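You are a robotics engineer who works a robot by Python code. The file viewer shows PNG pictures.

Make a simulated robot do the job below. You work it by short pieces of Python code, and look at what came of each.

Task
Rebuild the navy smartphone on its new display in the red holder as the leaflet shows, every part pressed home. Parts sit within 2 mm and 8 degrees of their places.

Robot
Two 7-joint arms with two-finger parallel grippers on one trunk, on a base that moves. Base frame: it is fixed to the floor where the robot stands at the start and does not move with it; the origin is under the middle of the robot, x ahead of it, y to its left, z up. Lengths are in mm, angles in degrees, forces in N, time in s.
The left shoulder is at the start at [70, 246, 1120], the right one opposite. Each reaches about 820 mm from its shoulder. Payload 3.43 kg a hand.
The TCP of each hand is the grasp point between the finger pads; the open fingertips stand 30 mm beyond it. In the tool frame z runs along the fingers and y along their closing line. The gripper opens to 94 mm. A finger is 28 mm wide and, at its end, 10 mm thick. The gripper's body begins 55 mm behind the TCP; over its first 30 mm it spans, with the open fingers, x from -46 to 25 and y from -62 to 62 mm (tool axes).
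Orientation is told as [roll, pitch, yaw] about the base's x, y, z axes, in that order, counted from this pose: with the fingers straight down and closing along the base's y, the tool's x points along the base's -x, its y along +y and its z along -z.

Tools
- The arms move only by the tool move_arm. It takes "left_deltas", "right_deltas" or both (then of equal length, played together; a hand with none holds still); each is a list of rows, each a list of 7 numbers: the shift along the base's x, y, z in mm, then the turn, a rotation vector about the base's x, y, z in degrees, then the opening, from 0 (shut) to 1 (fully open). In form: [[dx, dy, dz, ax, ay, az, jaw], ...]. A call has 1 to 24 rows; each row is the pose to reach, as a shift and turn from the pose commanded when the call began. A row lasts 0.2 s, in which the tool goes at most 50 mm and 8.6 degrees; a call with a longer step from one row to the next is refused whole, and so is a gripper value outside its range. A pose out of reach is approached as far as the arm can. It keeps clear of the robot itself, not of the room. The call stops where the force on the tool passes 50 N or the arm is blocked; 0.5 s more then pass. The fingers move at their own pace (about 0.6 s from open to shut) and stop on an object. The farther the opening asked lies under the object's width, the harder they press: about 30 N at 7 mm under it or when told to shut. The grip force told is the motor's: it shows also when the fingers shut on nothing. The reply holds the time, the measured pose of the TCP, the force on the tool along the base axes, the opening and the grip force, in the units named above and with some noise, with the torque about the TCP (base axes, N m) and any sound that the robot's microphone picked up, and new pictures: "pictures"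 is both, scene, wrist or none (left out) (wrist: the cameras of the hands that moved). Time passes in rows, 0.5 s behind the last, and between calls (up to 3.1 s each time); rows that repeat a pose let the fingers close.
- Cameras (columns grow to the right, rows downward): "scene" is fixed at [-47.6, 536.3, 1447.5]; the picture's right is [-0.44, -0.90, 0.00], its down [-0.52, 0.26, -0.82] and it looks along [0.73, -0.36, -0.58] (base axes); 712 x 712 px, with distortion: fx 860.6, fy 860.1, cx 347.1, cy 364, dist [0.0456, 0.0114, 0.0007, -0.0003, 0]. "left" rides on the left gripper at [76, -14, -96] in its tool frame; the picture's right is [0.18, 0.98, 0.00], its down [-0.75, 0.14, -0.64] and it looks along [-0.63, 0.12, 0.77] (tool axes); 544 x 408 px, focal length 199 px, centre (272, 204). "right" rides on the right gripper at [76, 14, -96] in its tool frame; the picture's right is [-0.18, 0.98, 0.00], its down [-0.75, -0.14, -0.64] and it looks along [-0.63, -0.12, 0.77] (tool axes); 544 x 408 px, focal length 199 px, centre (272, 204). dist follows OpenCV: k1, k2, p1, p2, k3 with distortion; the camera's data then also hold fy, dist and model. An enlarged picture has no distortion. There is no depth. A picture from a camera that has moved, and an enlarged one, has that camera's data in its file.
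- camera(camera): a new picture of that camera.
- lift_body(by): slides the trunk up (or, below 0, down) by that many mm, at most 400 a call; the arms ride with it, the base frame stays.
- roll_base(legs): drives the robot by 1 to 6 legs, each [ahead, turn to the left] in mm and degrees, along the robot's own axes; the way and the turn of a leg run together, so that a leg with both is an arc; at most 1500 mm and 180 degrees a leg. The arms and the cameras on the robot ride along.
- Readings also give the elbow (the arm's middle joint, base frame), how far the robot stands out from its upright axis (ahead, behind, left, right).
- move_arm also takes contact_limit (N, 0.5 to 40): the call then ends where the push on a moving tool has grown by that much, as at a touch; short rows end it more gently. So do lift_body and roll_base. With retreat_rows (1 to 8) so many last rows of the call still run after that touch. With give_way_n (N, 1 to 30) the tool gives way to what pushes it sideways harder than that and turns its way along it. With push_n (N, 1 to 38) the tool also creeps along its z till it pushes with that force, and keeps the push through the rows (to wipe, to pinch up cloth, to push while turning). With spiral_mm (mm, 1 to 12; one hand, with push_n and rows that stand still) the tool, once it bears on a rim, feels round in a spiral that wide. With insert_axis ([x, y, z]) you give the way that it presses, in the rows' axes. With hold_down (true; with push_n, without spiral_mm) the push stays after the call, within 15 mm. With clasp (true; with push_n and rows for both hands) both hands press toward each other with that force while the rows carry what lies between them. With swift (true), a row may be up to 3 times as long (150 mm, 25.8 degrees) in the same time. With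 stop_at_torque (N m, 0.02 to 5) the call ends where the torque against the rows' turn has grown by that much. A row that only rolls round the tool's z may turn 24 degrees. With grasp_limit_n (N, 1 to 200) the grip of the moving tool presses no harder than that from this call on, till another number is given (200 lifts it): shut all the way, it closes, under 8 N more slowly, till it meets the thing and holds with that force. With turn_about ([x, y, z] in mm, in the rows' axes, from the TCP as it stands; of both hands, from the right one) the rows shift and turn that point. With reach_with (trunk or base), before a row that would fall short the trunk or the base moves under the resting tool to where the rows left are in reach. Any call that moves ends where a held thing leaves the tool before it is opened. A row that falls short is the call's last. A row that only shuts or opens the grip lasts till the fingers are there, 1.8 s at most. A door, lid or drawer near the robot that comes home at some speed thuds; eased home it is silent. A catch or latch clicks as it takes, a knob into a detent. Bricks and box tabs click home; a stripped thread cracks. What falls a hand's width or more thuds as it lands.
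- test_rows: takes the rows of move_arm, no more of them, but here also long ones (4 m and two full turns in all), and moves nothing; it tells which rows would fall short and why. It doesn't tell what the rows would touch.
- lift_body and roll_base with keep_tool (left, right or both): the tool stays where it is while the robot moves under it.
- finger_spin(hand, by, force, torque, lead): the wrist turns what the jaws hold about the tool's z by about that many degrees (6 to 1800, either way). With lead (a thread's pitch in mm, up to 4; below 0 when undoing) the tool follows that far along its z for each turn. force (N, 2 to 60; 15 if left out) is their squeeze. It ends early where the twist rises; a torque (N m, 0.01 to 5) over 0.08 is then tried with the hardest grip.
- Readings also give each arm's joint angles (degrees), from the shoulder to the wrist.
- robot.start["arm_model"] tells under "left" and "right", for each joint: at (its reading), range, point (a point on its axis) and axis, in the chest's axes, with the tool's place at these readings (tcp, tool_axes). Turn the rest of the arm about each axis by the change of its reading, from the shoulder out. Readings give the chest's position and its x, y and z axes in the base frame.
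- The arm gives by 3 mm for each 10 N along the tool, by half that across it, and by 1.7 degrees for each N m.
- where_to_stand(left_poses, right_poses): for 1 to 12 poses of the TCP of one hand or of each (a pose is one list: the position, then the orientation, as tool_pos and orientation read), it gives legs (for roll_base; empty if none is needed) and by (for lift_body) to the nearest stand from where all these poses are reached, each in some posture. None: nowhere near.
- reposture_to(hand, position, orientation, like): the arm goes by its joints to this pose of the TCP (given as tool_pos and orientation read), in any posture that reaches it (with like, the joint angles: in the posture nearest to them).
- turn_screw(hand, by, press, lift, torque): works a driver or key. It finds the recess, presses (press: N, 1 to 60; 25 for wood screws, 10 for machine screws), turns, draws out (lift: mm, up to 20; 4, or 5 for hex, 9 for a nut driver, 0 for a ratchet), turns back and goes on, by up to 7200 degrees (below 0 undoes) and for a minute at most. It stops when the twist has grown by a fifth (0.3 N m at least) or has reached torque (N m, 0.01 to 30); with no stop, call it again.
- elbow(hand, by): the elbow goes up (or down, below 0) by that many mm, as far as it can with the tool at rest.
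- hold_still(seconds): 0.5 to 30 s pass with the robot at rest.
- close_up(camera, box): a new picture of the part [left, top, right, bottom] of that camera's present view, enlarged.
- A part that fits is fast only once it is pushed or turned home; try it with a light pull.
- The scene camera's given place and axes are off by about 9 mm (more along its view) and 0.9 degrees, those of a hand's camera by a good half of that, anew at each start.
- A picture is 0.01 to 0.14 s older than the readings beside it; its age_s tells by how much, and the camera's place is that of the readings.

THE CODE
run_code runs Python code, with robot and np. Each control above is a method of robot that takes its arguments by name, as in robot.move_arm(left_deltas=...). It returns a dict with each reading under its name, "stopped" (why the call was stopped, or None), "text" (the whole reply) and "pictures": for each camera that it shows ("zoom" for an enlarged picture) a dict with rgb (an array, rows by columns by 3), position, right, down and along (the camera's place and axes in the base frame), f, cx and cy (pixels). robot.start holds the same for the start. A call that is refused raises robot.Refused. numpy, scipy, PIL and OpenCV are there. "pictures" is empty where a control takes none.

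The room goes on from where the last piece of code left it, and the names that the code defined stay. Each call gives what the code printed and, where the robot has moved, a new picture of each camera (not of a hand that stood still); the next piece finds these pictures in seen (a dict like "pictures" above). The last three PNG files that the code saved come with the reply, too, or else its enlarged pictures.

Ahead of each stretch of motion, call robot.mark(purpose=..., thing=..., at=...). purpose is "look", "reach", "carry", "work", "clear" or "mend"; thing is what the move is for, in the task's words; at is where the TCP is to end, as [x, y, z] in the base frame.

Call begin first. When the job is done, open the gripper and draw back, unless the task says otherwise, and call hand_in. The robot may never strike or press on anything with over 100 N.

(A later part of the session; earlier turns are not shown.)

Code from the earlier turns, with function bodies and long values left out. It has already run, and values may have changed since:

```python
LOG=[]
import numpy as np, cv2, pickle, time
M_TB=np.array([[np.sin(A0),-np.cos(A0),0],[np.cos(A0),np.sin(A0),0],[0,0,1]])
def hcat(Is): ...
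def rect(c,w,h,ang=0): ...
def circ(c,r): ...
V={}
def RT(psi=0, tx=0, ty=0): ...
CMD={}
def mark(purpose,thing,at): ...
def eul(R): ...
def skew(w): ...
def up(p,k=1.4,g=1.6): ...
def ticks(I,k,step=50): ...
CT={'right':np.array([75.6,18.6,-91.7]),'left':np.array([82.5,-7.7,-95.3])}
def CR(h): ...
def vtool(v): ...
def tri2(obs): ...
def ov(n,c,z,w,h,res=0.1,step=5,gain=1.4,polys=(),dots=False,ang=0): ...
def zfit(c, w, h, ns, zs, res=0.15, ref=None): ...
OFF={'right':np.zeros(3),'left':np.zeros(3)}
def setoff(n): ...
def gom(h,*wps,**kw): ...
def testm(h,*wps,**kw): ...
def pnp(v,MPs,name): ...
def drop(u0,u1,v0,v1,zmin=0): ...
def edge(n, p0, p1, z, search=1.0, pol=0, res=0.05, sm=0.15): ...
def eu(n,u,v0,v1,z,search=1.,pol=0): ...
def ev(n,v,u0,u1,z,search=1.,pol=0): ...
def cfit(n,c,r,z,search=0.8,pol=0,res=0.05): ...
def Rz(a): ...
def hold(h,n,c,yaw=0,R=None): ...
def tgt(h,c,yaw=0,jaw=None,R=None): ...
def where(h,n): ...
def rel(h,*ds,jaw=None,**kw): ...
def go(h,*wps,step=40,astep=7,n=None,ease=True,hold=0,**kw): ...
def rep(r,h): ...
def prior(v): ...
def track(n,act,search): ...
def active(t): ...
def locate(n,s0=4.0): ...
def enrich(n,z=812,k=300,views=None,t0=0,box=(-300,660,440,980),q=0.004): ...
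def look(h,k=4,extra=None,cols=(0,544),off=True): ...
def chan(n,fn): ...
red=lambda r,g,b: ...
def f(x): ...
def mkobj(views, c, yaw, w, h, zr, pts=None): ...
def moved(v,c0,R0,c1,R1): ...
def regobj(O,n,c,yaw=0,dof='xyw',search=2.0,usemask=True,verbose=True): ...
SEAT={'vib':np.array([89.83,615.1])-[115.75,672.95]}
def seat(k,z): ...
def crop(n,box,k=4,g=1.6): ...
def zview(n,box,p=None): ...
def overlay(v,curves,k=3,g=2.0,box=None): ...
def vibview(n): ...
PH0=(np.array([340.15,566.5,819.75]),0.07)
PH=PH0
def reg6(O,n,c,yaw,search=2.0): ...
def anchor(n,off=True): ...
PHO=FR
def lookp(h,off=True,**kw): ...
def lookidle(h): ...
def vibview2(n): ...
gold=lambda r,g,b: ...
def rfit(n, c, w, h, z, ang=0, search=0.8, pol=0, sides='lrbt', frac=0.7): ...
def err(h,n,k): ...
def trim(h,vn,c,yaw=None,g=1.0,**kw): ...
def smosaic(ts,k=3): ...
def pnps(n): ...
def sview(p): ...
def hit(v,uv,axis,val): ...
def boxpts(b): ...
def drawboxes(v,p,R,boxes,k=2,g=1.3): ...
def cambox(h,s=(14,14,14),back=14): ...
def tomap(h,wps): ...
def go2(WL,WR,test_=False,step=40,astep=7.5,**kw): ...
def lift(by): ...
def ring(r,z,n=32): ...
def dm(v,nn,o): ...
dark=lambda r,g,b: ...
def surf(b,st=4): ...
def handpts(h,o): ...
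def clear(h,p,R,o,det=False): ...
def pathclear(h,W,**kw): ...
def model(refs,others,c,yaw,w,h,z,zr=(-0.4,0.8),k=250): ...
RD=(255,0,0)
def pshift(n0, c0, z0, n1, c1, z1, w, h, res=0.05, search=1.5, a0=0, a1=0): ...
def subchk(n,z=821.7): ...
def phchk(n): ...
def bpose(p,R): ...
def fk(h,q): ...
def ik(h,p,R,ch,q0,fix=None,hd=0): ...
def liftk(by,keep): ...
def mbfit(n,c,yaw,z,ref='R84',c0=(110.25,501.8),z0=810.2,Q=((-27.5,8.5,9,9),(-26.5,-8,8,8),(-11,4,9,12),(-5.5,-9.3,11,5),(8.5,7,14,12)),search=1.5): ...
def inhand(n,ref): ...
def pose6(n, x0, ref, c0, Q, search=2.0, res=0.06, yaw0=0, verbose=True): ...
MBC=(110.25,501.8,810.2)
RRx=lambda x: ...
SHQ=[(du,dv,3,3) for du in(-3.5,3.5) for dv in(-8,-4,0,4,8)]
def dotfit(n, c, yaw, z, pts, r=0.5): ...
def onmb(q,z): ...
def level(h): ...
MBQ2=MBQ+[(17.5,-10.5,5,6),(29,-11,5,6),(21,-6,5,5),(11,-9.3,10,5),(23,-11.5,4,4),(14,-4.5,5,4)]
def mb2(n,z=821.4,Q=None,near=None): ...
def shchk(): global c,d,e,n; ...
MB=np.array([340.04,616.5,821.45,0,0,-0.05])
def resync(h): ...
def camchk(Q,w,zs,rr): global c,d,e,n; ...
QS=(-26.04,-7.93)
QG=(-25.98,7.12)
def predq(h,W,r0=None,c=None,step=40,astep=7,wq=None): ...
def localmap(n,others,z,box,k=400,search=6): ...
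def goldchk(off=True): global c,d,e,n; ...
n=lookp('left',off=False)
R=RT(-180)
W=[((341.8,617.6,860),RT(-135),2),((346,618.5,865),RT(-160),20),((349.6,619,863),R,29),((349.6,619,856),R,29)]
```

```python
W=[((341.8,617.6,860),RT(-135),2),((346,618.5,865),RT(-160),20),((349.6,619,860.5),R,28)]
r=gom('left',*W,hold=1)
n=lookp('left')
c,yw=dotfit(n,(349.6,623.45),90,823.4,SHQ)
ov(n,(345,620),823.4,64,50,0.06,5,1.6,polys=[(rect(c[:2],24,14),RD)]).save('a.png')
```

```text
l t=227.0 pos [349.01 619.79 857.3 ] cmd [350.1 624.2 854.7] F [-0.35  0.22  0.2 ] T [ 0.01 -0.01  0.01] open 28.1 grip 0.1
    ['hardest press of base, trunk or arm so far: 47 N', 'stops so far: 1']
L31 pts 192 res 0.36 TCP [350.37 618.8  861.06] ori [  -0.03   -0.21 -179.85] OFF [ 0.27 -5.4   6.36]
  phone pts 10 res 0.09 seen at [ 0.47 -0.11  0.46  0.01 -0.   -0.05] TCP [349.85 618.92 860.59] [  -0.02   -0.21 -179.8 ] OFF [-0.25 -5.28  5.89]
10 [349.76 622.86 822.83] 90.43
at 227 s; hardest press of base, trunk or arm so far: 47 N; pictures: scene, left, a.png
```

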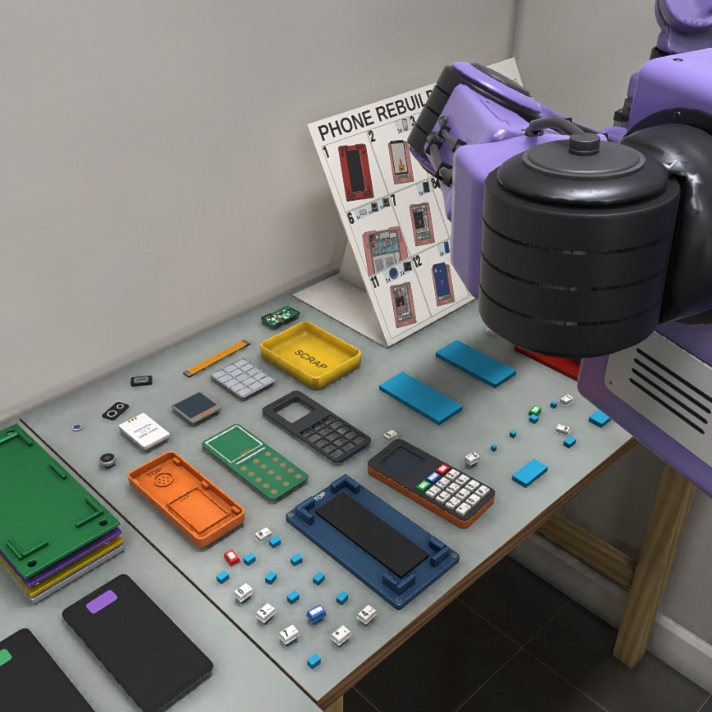

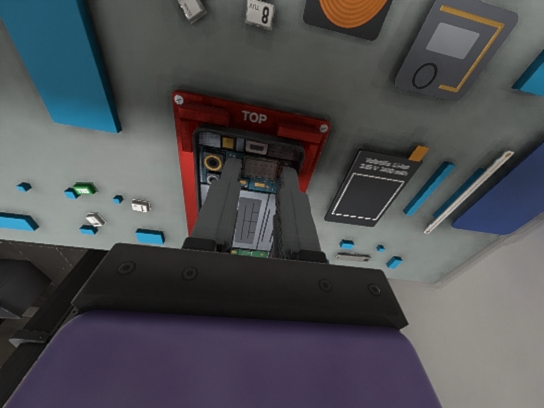

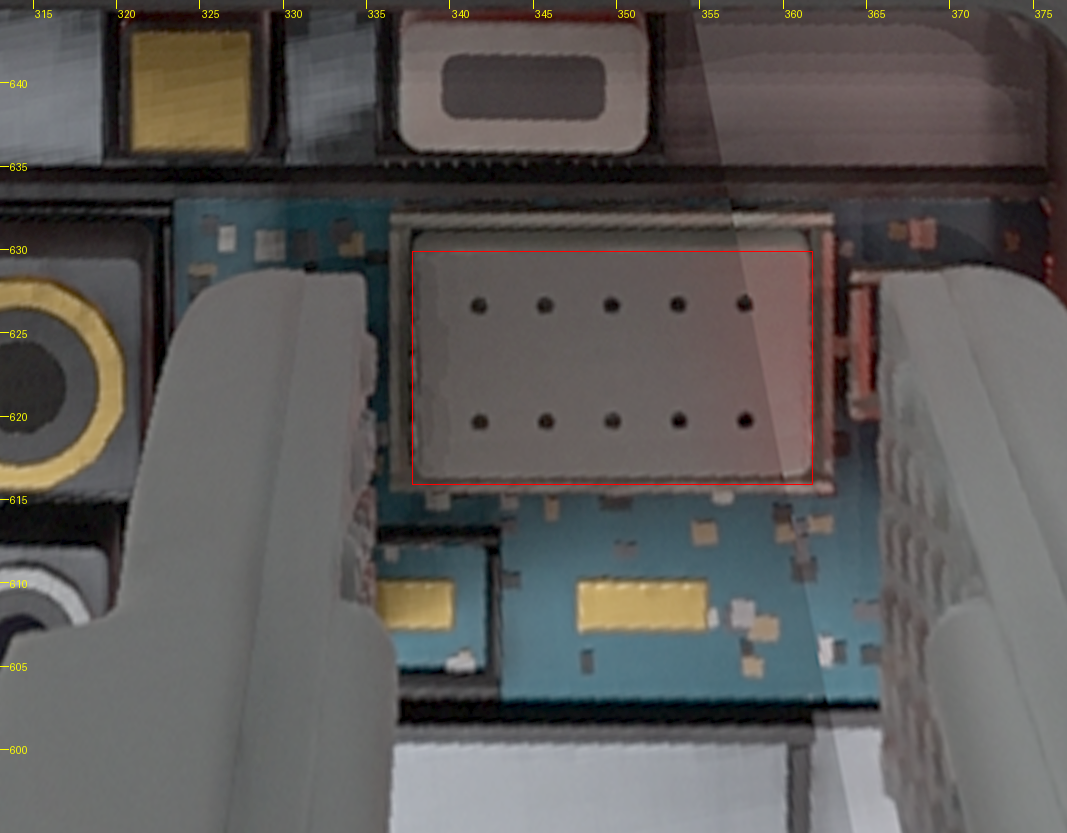

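```python
CT['left']=CT['left']+[0,-0.5,-0.5]
PHS=[PH0[0]+[0.55,-0.5,-0.03],Rz(PH0[1]-0.16)]
def anchor(n,off=True,minp=35):
    q=reg6(PHO,n,*PH0)
    if q is not None and q[2]>=minp: PHS[:]=[q[0],q[1]];tag='phone pts %d res %.2f'%q[2:4]+' seen at '+str((q[4]-np.r_[PH0[0],0,0,PH0[1]]).round(2))
    else: tag='last phone pose'
    w=moved(V[n],PHS[0],PHS[1],PH0[0],Rz(PH0[1]));V[n]['o'],V[n]['R']=w['o'],w['R'];V[n]['anch']=True
    p,R=setoff(n) if off else vtool(V[n])
    print(' ',tag,'TCP',p,eul(R),'OFF',p-CMD[V[n]['cam']]['p'])
locate('L31');anchor('L31')
c,yw=dotfit('L31',(349.6,623.3),90,823.4,SHQ)
r=gom('left',((c[0],619.2,856),RT(-179.8),28),((c[0],619.2,852.7),RT(-179.8),28),n=4,hold=2);print(r['left_mean force'])
n=lookp('left',off=False);c,yw=dotfit(n,c,90,823.4,SHQ)
ov(n,(345,620),823.4,64,50,0.06,5,1.6,polys=[(rect(c[:2],24,14),RD)]).save('a.png')
```

```text
last phone pose TCP [350.17 619.33 860.59] [  -0.03   -0.21 -179.69] OFF [ 0.07 -4.87  5.89]
10 [349.57 623.27 823.33] 90.55
l t=228.3 pos [348.19 619.53 849.9 ] cmd [349.5  624.07 846.81] F [0.73 0.29 1.5 ] T [ 0.   -0.02 -0.01] open 28.1 grip 0.0
    ['hardest press of base, trunk or arm so far: 47 N', 'stops so far: 1']
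[0.05, -0.33, 1.33]
L32 pts 182 res 0.39 TCP [350.46 618.59 853.09] ori [   0.3     0.19 -179.81] OFF [ 0.96 -5.48  6.27]
  last phone pose TCP [349.76 619.11 853.12] [   0.3     0.19 -179.65] OFF [ 0.26 -4.96  6.3 ]
10 [349.52 623.31 823.28] 90.51
at 228 s; hardest press of base, trunk or arm so far: 47 N; pictures: scene, left, a.png
```

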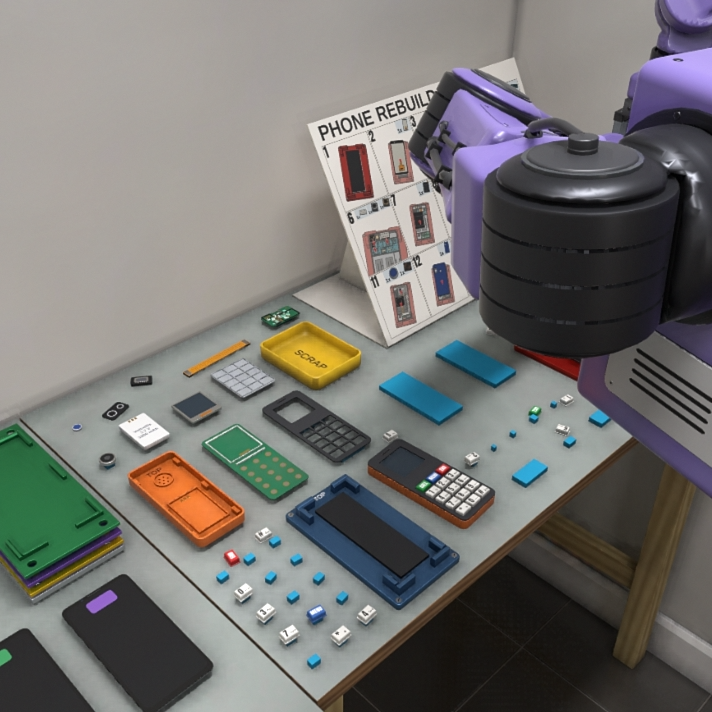

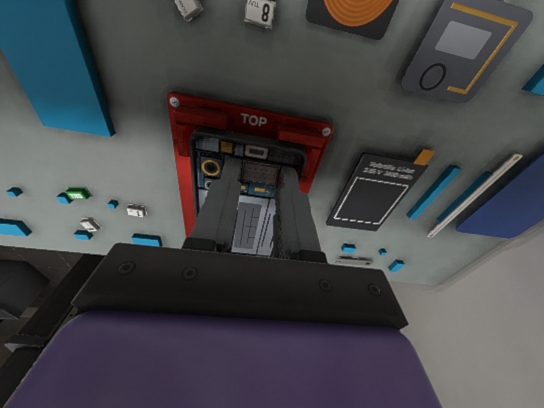

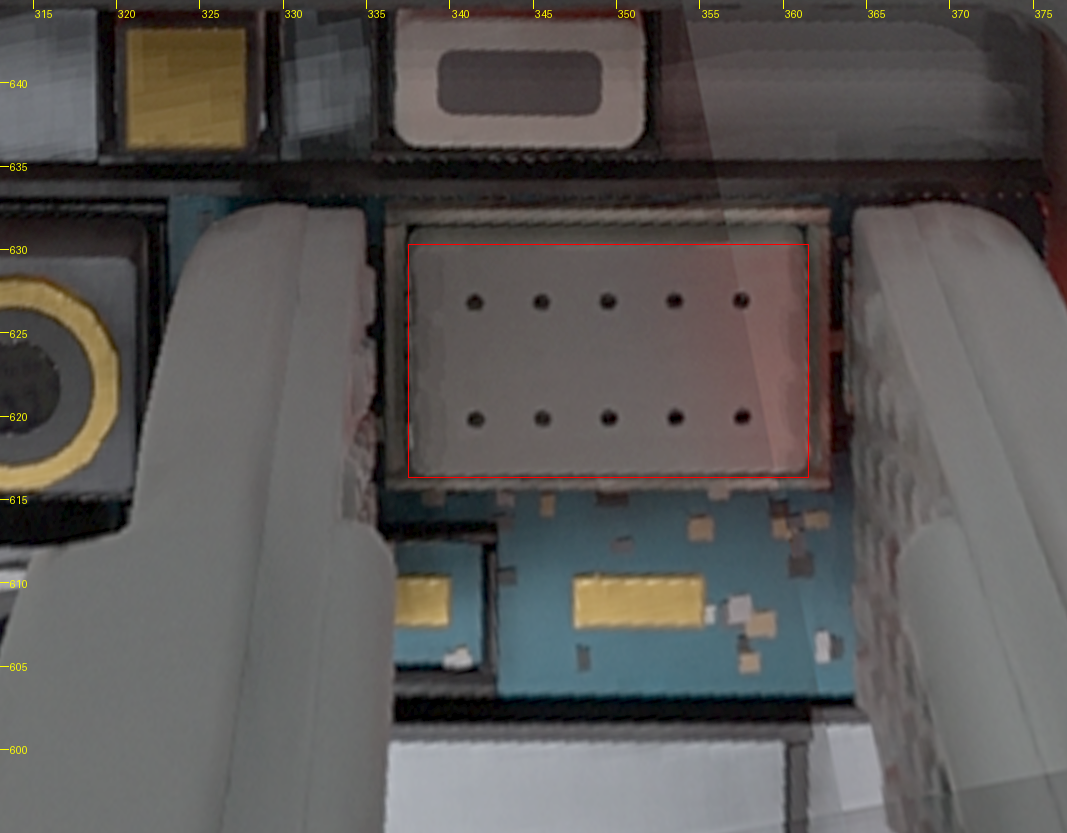

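```python
r=go('left',(CMD['left']['p']+[-0.1,0,0.45],None,0),n=2,ease=False,grasp_limit_n=10,hold=4)
ngL=lookp('left',off=False);c0_,yw=dotfit(ngL,c,90,823.4,SHQ)
if 22<r['left_opening']<27:
    r=rel('left',(0,0,2.8),n=4,ease=False,hold=2);print(r['left_mean force'])
    n=lookp('left');dz=vtool(V[n])[0]-vtool(V[ngL])[0];c,yw=dotfit(n,c0_+dz,90,c0_[2]+dz[2],SHQ)
    x=pose6(n,np.r_[MB[:3]+[0.5,0.3,dz[2]],0,0,0.4],'R84',MBC,MBQ2)
    hcat([ov(k,(340,620),823.4,76,56,0.08,5,1.6) for k in(ngL,n)]).save('a.png')
```

```text
l t=230.1 pos [348.22 619.62 850.1 ] cmd [349.4  624.07 847.26] F [-1.04 -0.29  0.6 ] T [ 0.04  0.01 -0.02] open 23.3 grip 8.2
    ['hardest press of base, trunk or arm so far: 47 N', 'stops so far: 1']
L33 pts 142 res 0.44 TCP [350.45 618.72 853.28] ori [   0.28    0.09 -179.77] OFF [ 1.04 -5.34  6.02]
reg6: few 0
  last phone pose TCP [349.75 619.25 853.31] [   0.28    0.09 -179.61] OFF [ 0.34 -4.82  6.05]
10 [349.54 623.32 823.42] 90.24
l t=231.4 pos [346.98 620.02 852.8 ] cmd [349.4  624.07 850.06] F [ 0.54 -0.28 -0.1 ] T [-0.01  0.01  0.01] open 23.3 grip 8.2
    ['hardest press of base, trunk or arm so far: 47 N', 'stops so far: 1']
[-0.01, 0.36, 0.02]
L34 pts 137 res 0.42 TCP [350.49 618.69 855.35] ori [   0.29    0.1  -179.79] OFF [ 1.09 -5.38  5.29]
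reg6: few 0
  last phone pose TCP [349.79 619.21 855.38] [   0.29    0.1  -179.63] OFF [ 0.39 -4.85  5.32]
10 [349.59 623.15 825.39] 90.2
pose6 4 [340.2  617.36 824.6    1.69  -1.22   0.68] res 0.12
at 231 s; hardest press of base, trunk or arm so far: 47 N; pictures: scene, left, a.png
```

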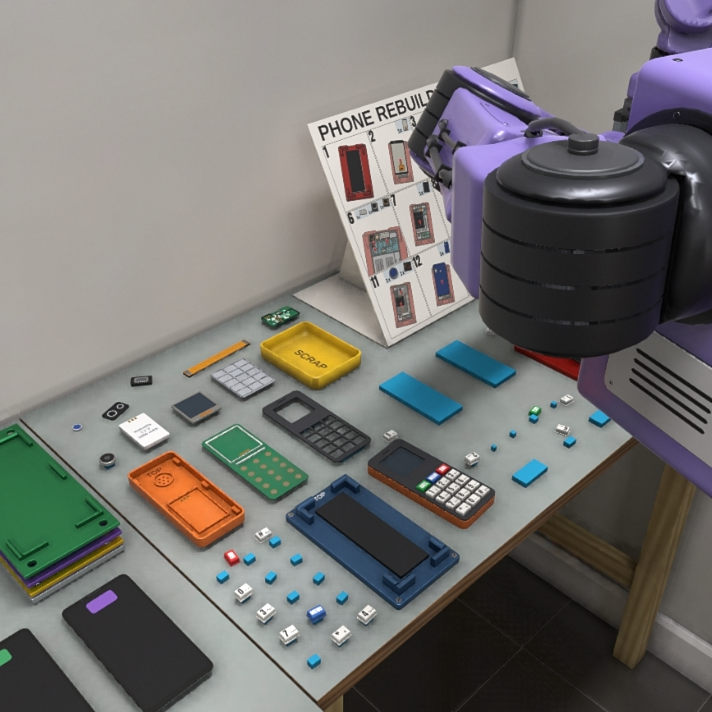

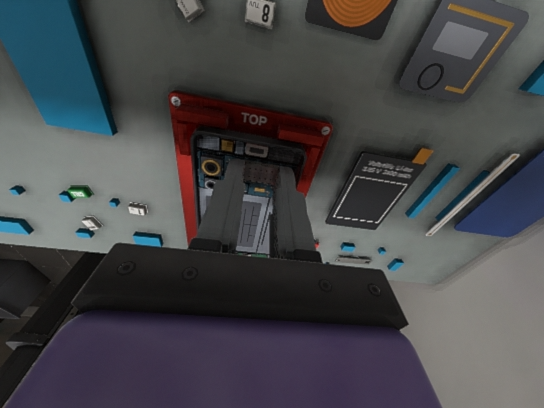

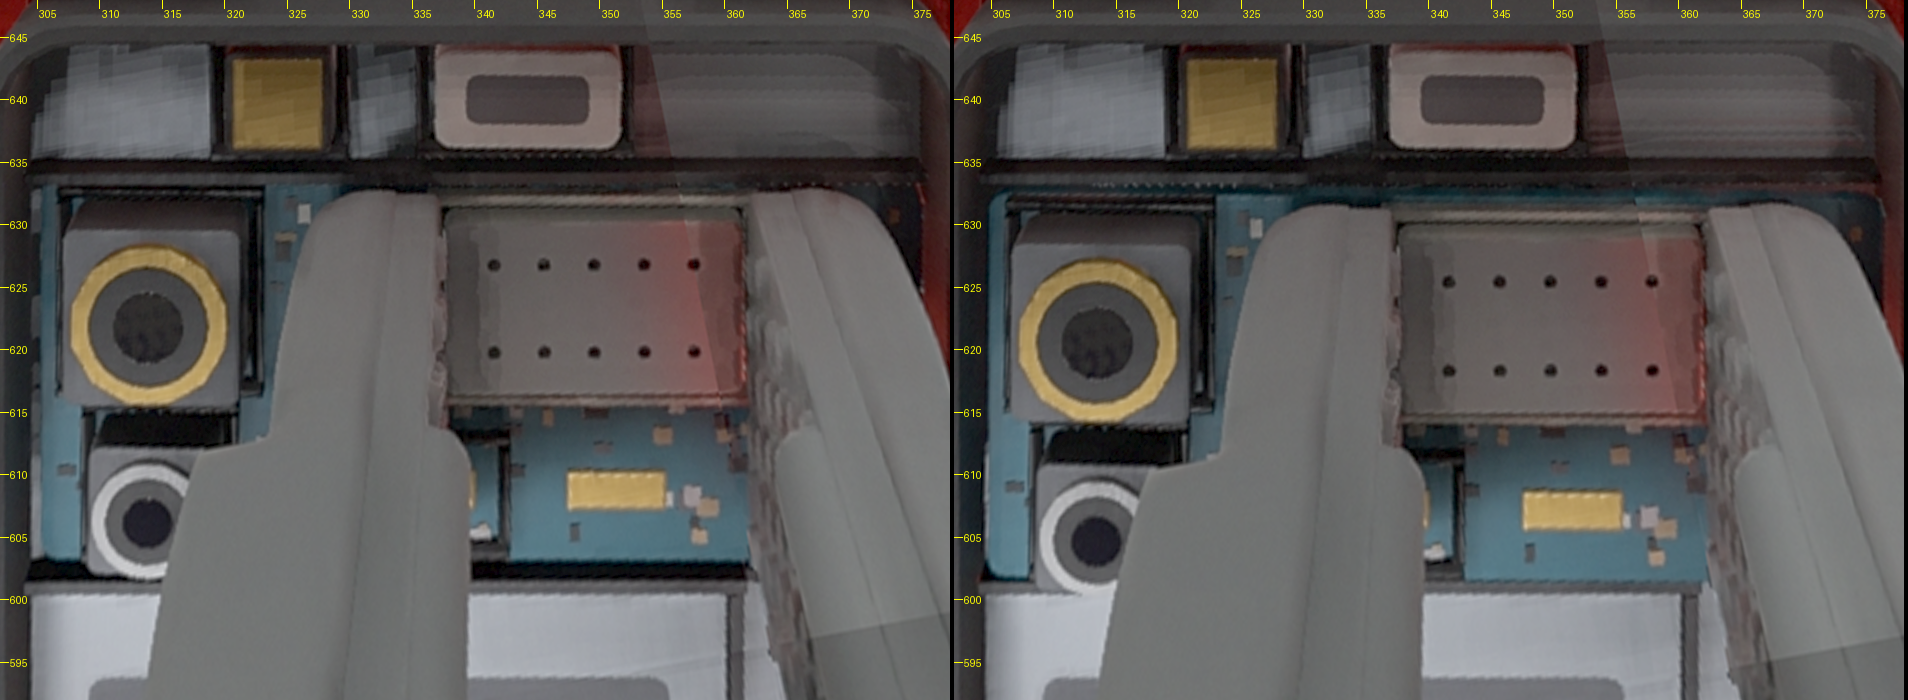

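```python
r=rel('left',(-0.5,-0.05,1.0),(-0.55,-0.1,-1.3),n=4,ease=False,hold=2);print(r['left_mean force'])
n=lookp('left',off=False);dz=vtool(V[n])[0]-vtool(V[ngL])[0];c,yw=dotfit(n,c0_+dz,90,c0_[2]+dz[2],SHQ)
print(cfit(n,(314.2,623.6),4.68,c[2]+3.25,0.8))
ov(n,(340,620),823.4,76,56,0.08,5,1.6).save('a.png')
```

```text
l t=232.7 pos [346.5  620.18 852.5 ] cmd [348.85 623.97 848.76] F [-0.72 -0.92 -0.9 ] T [-0.03  0.01 -0.02] open 23.3 grip 8.0
    ['hardest press of base, trunk or arm so far: 47 N', 'stops so far: 1']
[-0.24, -0.31, -0.16]
L35 pts 138 res 0.48 TCP [349.83 618.82 855.06] ori [   0.21    0.09 -179.77] OFF [ 0.97 -5.15  6.3 ]
reg6: few 0
  last phone pose TCP [349.13 619.34 855.09] [   0.21    0.09 -179.61] OFF [ 0.28 -4.63  6.33]
10 [348.93 623.27 824.98] 90.35
[313.9  623.75   4.72   0.01]
at 233 s; hardest press of base, trunk or arm so far: 47 N; pictures: scene, a.png
```

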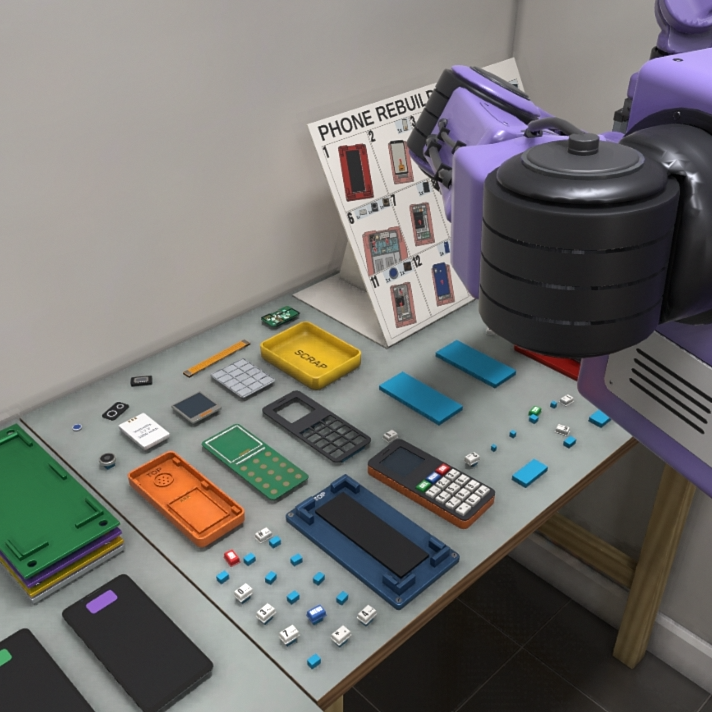

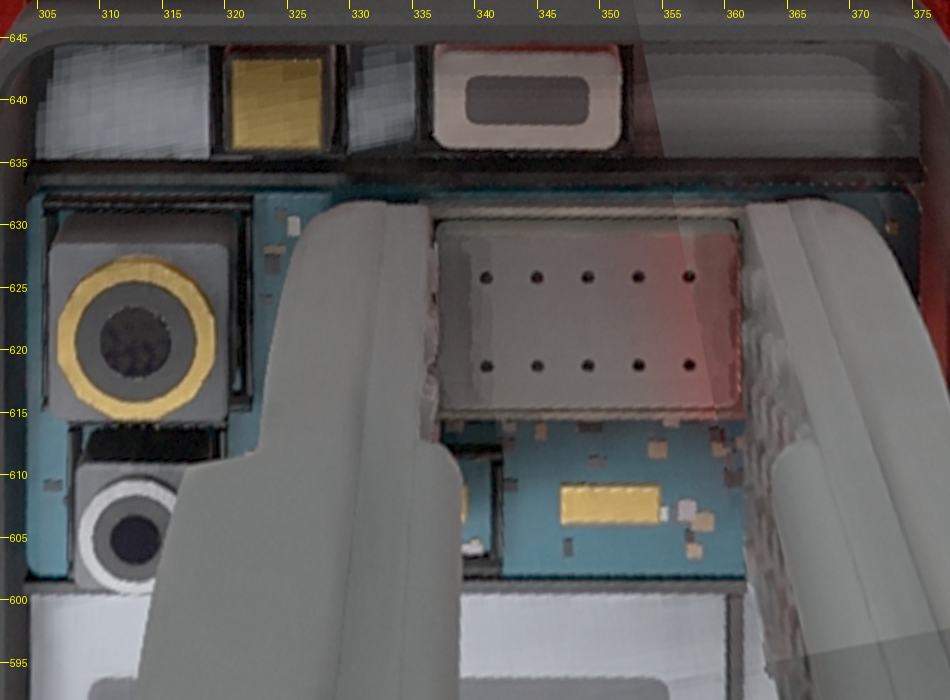

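```python
r=rel('left',(0.05,-0.15,-1.0),(0.05,-0.15,-8.0),n=7,ease=False,hold=2);print(r['left_mean force'])
n=lookp('left',off=False);c,yw=dotfit(n,(349,623.1),90,823.3,SHQ)
print(cfit(n,(314.1,623.6),4.68,826.6,0.8))
ov(n,(340,620),823.4,76,56,0.08,5,1.6).save('a.png')
```

```text
l t=234.6 pos [347.67 620.53 851.2 ] cmd [348.9  623.82 840.76] F [-0.95 -0.01 15.2 ] T [0.01 0.11 0.01] open 23.3 grip 8.7
    ['heard: snap', 'hardest press of base, trunk or arm so far: 47 N', 'stops so far: 1']
[-0.04, 1.51, 15.13]
L36 pts 138 res 0.42 TCP [349.99 618.59 853.07] ori [  -0.      0.08 -179.78] OFF [ 1.08 -5.23 12.31]
reg6: few 0
  last phone pose TCP [349.29 619.11 853.1 ] [  -0.      0.08 -179.62] OFF [ 0.39 -4.71 12.34]
9 [349.07 623.04 823.27] 90.35
[314.08 623.63   4.72   0.  ]
at 235 s; hardest press of base, trunk or arm so far: 47 N; pictures: scene, a.png
```

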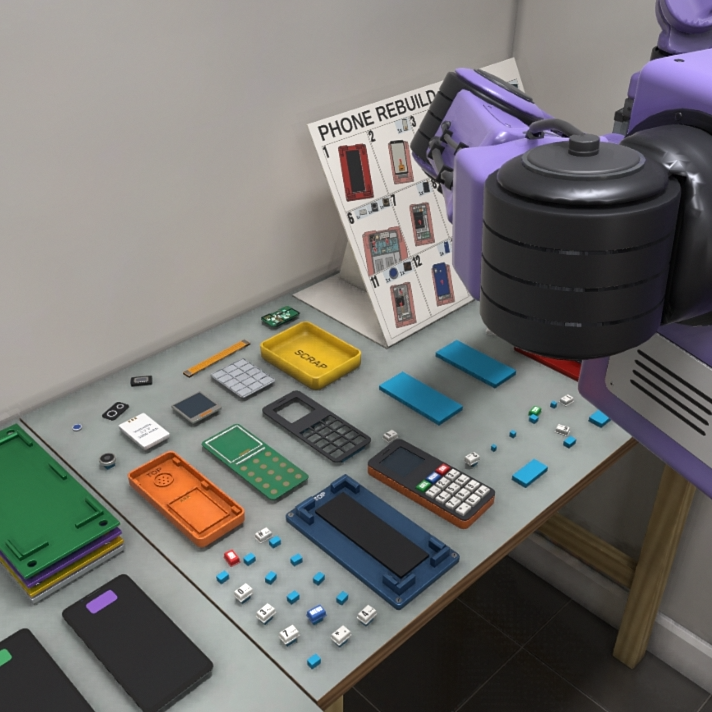

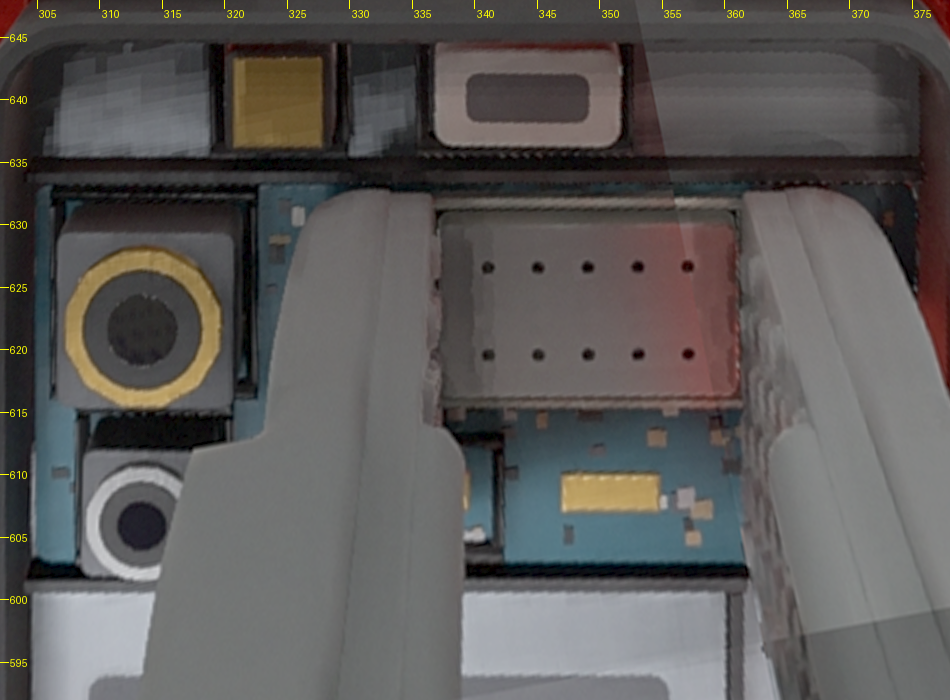

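```python
mark('clear','blue main board',(349.3,619,870))
r=go('left',(CMD['left']['p']+[0,0,5.8],None,0),n=2,ease=False)
r=go('left',(CMD['left']['p']+[0,0,0.3],None,27.5),n=2,ease=False)
OFF['left']=np.array([1.5,-4.5,5.0])
WL=[((349,619,872),RT(-180),27.5),((250,660,940),RT(-160),25),((20,880,1000),RT(-95),22),((-9,912,1000),RT(-86.7),20)]
testm('left',*WL);print(predq('left',WL)[[0,5,10,-1]].round(0));print(pathclear('left',WL))
```

```text
l t=235.3 pos [347.67 620.53 851.3 ] cmd [348.9  623.82 846.56] F [-0.98 -0.42  3.3 ] T [ 0.02  0.05 -0.01] open 23.3 grip 8.2
    ['hardest press of base, trunk or arm so far: 47 N', 'stops so far: 1']
l t=236.2 pos [347.73 620.72 851.3 ] cmd [348.9  623.82 846.86] F [-0.48  0.47  1.5 ] T [ 0.01 -0.03  0.01] open 27.5 grip 0.0
    ['hardest press of base, trunk or arm so far: 47 N', 'stops so far: 1']
17 every row is in reach
[[  36.  583. 1195.   89.  -18.   62.   58.  -53.  -78.  -69.]
 [ -85.  633. 1283.  107.    8.   59.   88.  -50.  -74.  -45.]
 [-167.  632. 1307.  113.   24.   52.   86.  -43.  -77.  -34.]
 [-183.  638. 1281.  109.   27.   47.   59.  -32.  -84.  -27.]]
[99.0, 99.0, 99.0, 99.0, 99.0, 99.0, 99.0, 94.8, 85.0, 98.3, 99.0, 99.0, 93.7, 73.0, 53.9, 36.1, 16.6]
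at 236 s; hardest press of base, trunk or arm so far: 47 N; pictures: scene, left
```

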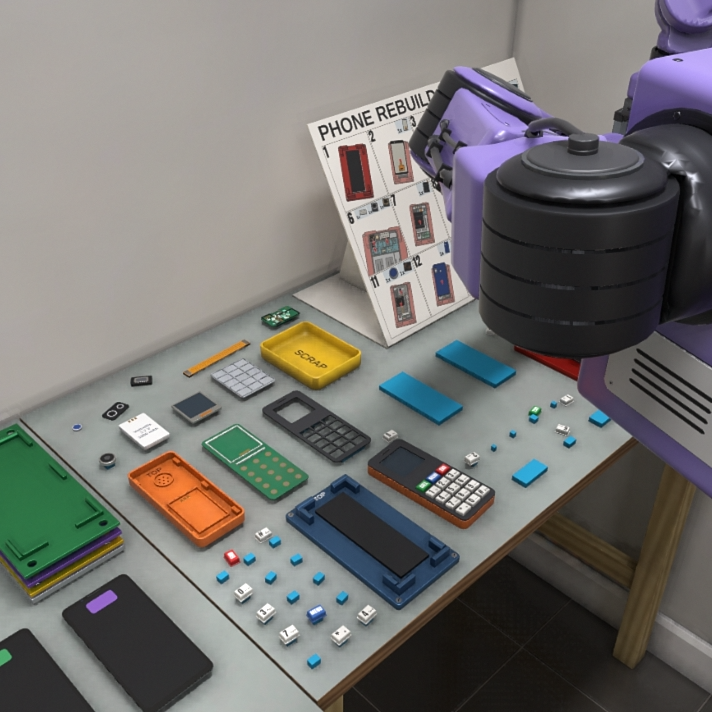

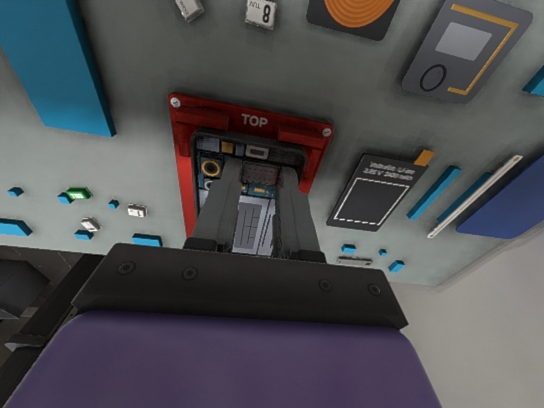

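```python
WL=[((349,619,872),RT(-180),27.5),((250,660,940),RT(-160),25),((20,875,1000),RT(-95),22),((-9,906,1000),RT(-86.7),20)]
mark('reach','orange flex',(-9,913.5,834))
r=gom('left',*WL)
mark('reach','battery',(455.5,608.3,842))
lift(-125)
a=look('right');b=look('left')
print(M_TB@LOG[-1]['right_elbow'],M_TB@LOG[-1]['left_elbow'])
ov(b,(-9,913.5),805,130,40,0.07,10,1.3).save('a.png')
```

```text
l t=240.2 pos [-12.25 905.29 997.4 ] cmd [-10.5 910.5 995. ] F [-0.37 -0.83  0.6 ] T [ 0.   -0.03  0.01] open 20.3 grip 0.0
    ['hardest press of base, trunk or arm so far: 47 N', 'stops so far: 1']
l t=242.3 pos [-12.63 906.05 873.  ] cmd [-10.5 910.5 870. ] F [-0.7   0.12 -0.1 ] T [0. 0. 0.] open 20.3 grip 0.1
    ['hardest press of base, trunk or arm so far: 47 N', 'stops so far: 1']
r t=242.3 pos [442.16 600.35 904.8 ] cmd [443.8  602.01 902.9 ] F [ 0.16 -0.47  0.9 ] T [ 0.01 -0.01 -0.01] open 90.4 grip 0.2
    ['hardest press of base, trunk or arm so far: 47 N', 'stops so far: 1']
[233.6, -0.0, 1089.9]
R111 pts 137 res 0.28 TCP [445.5  598.25 907.51] ori [-0.28 -0.59 92.07] OFF [ 1.69 -3.76  4.61]
L37 pts 148 res 0.12 TCP [ -9.22 905.46 875.38] ori [  0.14   0.06 -87.1 ] OFF [ 1.28 -5.04  5.38]
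[ 510.27  334.91 1289.4 ] [-188.76  633.22 1159.2 ]
at 242 s; hardest press of base, trunk or arm so far: 47 N; pictures: scene, right, left, a.png
```

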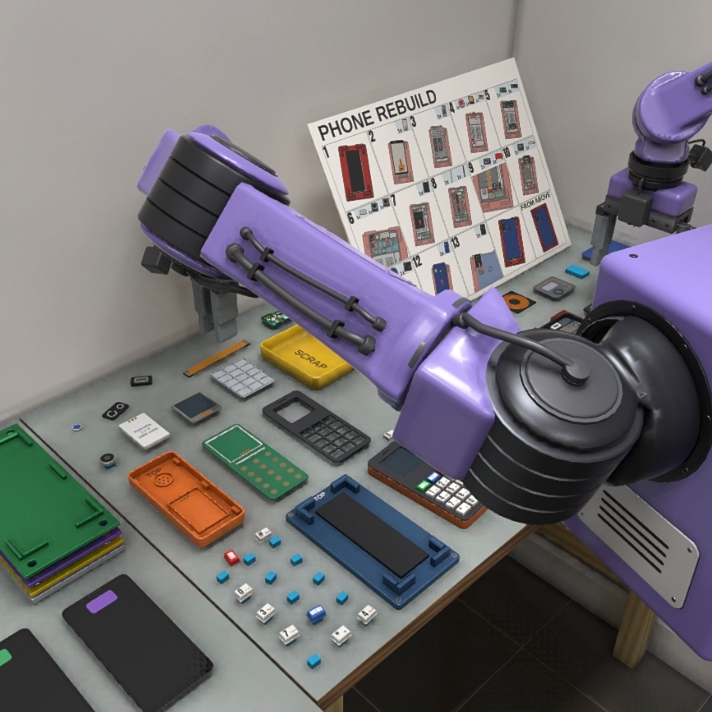

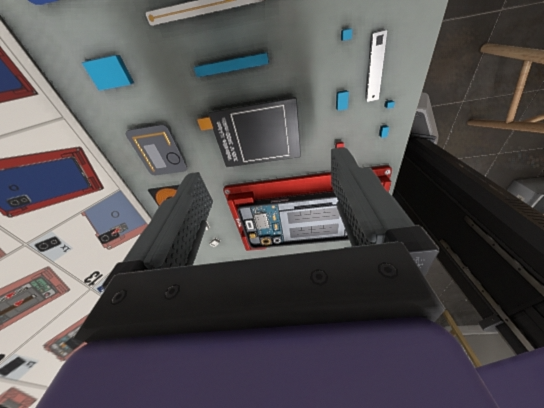

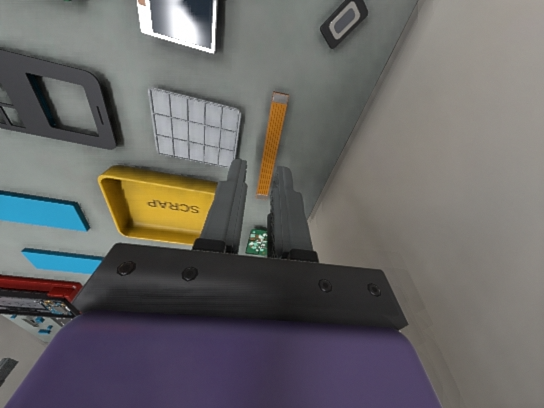

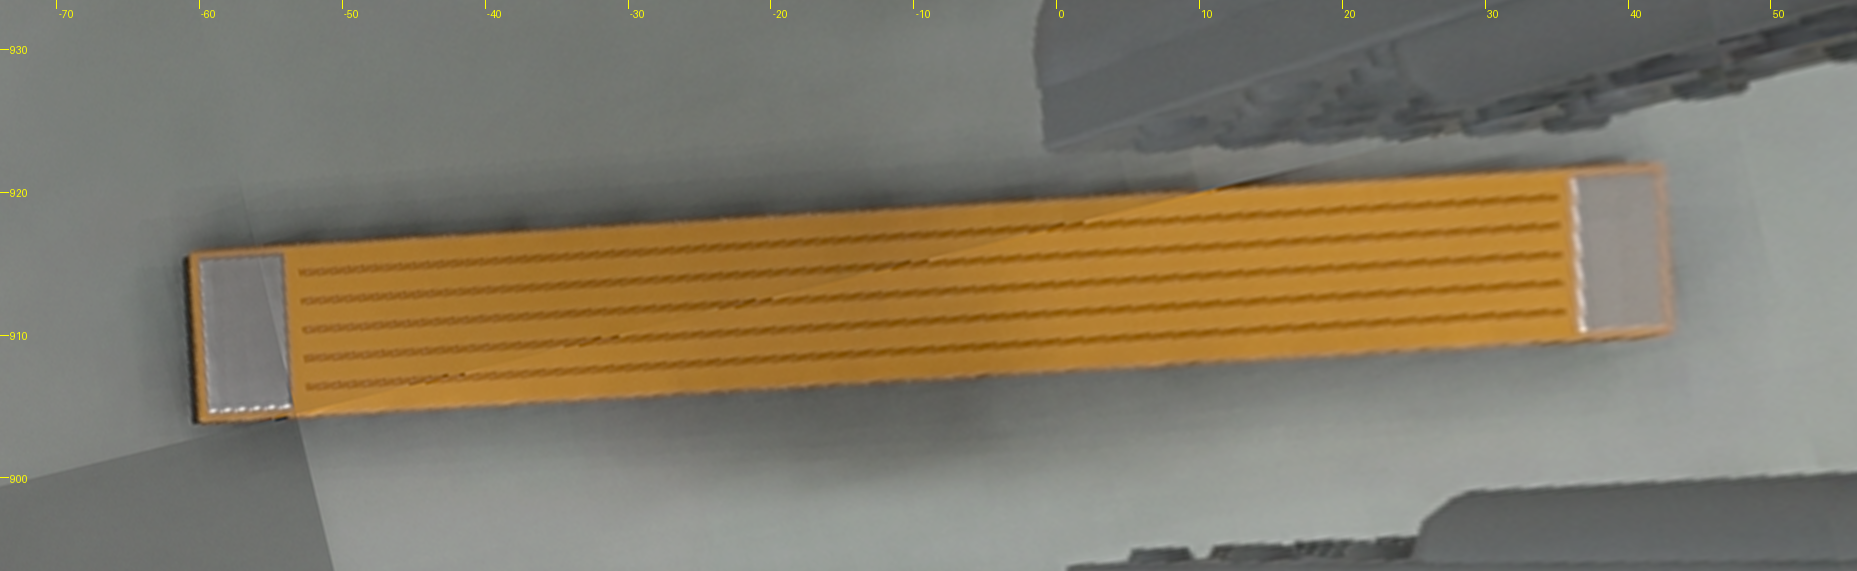

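```python
vs=['R107','R108','R111','R106','R89','L31','R51']
print(zfit((452.8,637),44,14,['R108','R111','L31'],np.arange(811.5,814.5,0.05),0.1),zfit((452.8,637),44,14,['R108','R51'],np.arange(811.5,814.5,0.05),0.1))
zb=812.75
for a in('R108','R111','R51'):
    print(a,rfit(a,(452.2,608.4),55,78.8,zb,0.25,0.8).round(2),rfit(a,(452.0,603.9),48,48,zb,0.25,0.4).round(2),rfit(a,(470.7,653.7),10,12,zb,0.25,0.8).round(2))
for a in('R39','R64','R99','R89','R90'):
    print(a,V[a]['o'].round(0),'right rib inner',eu(a,360.5,540,580,822.0,0.8).round(2),'near',ev(a,519,310,350,822.0,0.6).round(2),'far',ev(a,599.3,310,350,822.0,0.8).round(2))
hcat([ov('R90',(342,560),822.0,84,100,0.11,5,1.4),ov('R110',(342,560),822.0,84,100,0.11,5,1.4)]).save('a.png')
```

```text
(812.45, 0.86) (813.15, 0.85)
R108 [452.65 608.5   56.21  78.6   -0.23] [452.1  603.87  47.96  47.96   0.27] [470.98 653.54  10.22  11.84   0.05]
R111 [452.69 608.58  56.36  78.81   0.24] [452.1  603.85  47.95  47.94   0.28] [470.89 653.48   9.96  11.79   0.38]
R51 [452.72 608.07  55.38  78.93  -0.4 ] [452.16 603.5   47.96  47.94   0.28] [470.95 653.17   9.99  11.78   0.44]
R39 [325. 471. 974.] right rib inner 360.16 near 518.84 far 599.81
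R64 [281. 494. 974.] right rib inner 359.68 near 518.8 far 599.72
R99 [330. 542. 953.] right rib inner 360.17 near 518.42 far 598.64
R89 [283. 642. 957.] right rib inner 359.78 near 518.44 far 599.86
R90 [283. 642. 948.] right rib inner 360.81 near 518.44 far 599.4
at 242 s; hardest press of base, trunk or arm so far: 47 N; pictures: a.png
```

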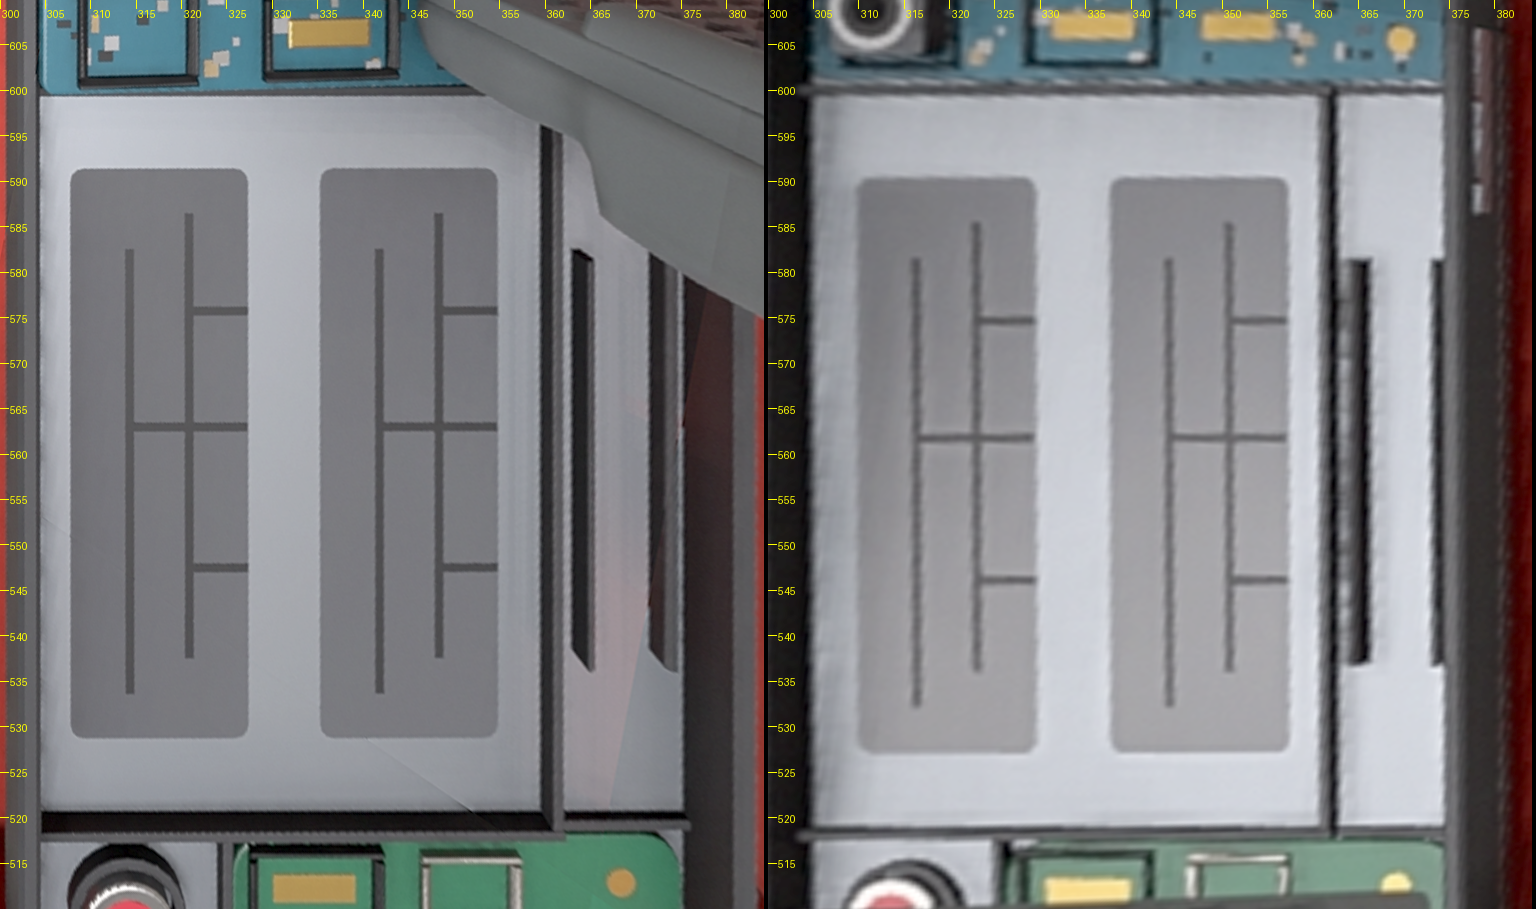

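```python
BT=np.array([452.1,608.45,812.7]);SEAT['bat']=np.array([332.1,559.15])-PH[0][:2]
Rb=RT(90.27,0,5)
W=[((452.5,607.5,870),Rb,88),((452.5,608.45,852),Rb,87)]
testm('right',*W);print(predq('right',W).round(0))
W2=W+[((452.5,608.45,842.5),Rb),((445,604,870),Rb),((350,562,875),Rb),((332.5,559.15,846),Rb)]
testm('right',*W2);print(predq('right',W2)[:,0].round(0))
```

```text
2 every row is in reach
[[ 497.  359. 1285.  144.   27.   16.  112.  -37.  -55.  -55.]
 [ 490.  379. 1275.  140.   25.   16.  111.  -40.  -51.  -53.]]
7 every row is in reach
[496. 490. 487. 474. 452. 434. 417.]
at 242 s; hardest press of base, trunk or arm so far: 47 N; pictures: scene
```

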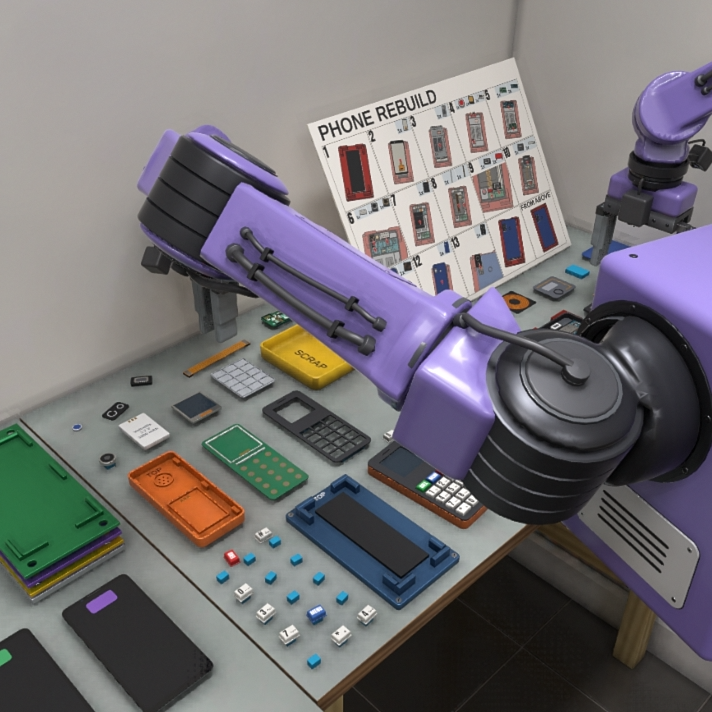

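```python
r=gom('right',*W,step=20,hold=1)
n=look('right')
def tips(h,n,op=None):
    p,R=vtool(V[n]);o=(op or LOG[-1][h+'_opening'])/2
    return np.array([p+R@[x,y,30.6] for y in(-o,o) for x in(-14,14)])
print(tips('right',n))
ov(n,(452,610),812.7,80,110,0.11,10,1.5,polys=[(rect(BT[:2],55.1,78.8,0.27),RD)]).save('a.png')
```

```text
r t=243.5 pos [449.67 610.21 849.  ] cmd [450.81 612.21 847.39] F [ 1.23  0.55 -0.4 ] T [0.01 0.02 0.02] open 87.4 grip 0.1
    ['hardest press of base, trunk or arm so far: 47 N', 'stops so far: 1']
R112 pts 108 res 0.34 TCP [452.04 608.56 850.73] ori [-5.17  0.16 90.37] OFF [ 1.23 -3.65  3.33]
[[440.57 652.09 818.87]
 [468.46 652.28 821.39]
 [441.14 564.7  819.11]
 [469.02 564.88 821.63]]
at 244 s; hardest press of base, trunk or arm so far: 47 N; pictures: scene, right, a.png
```

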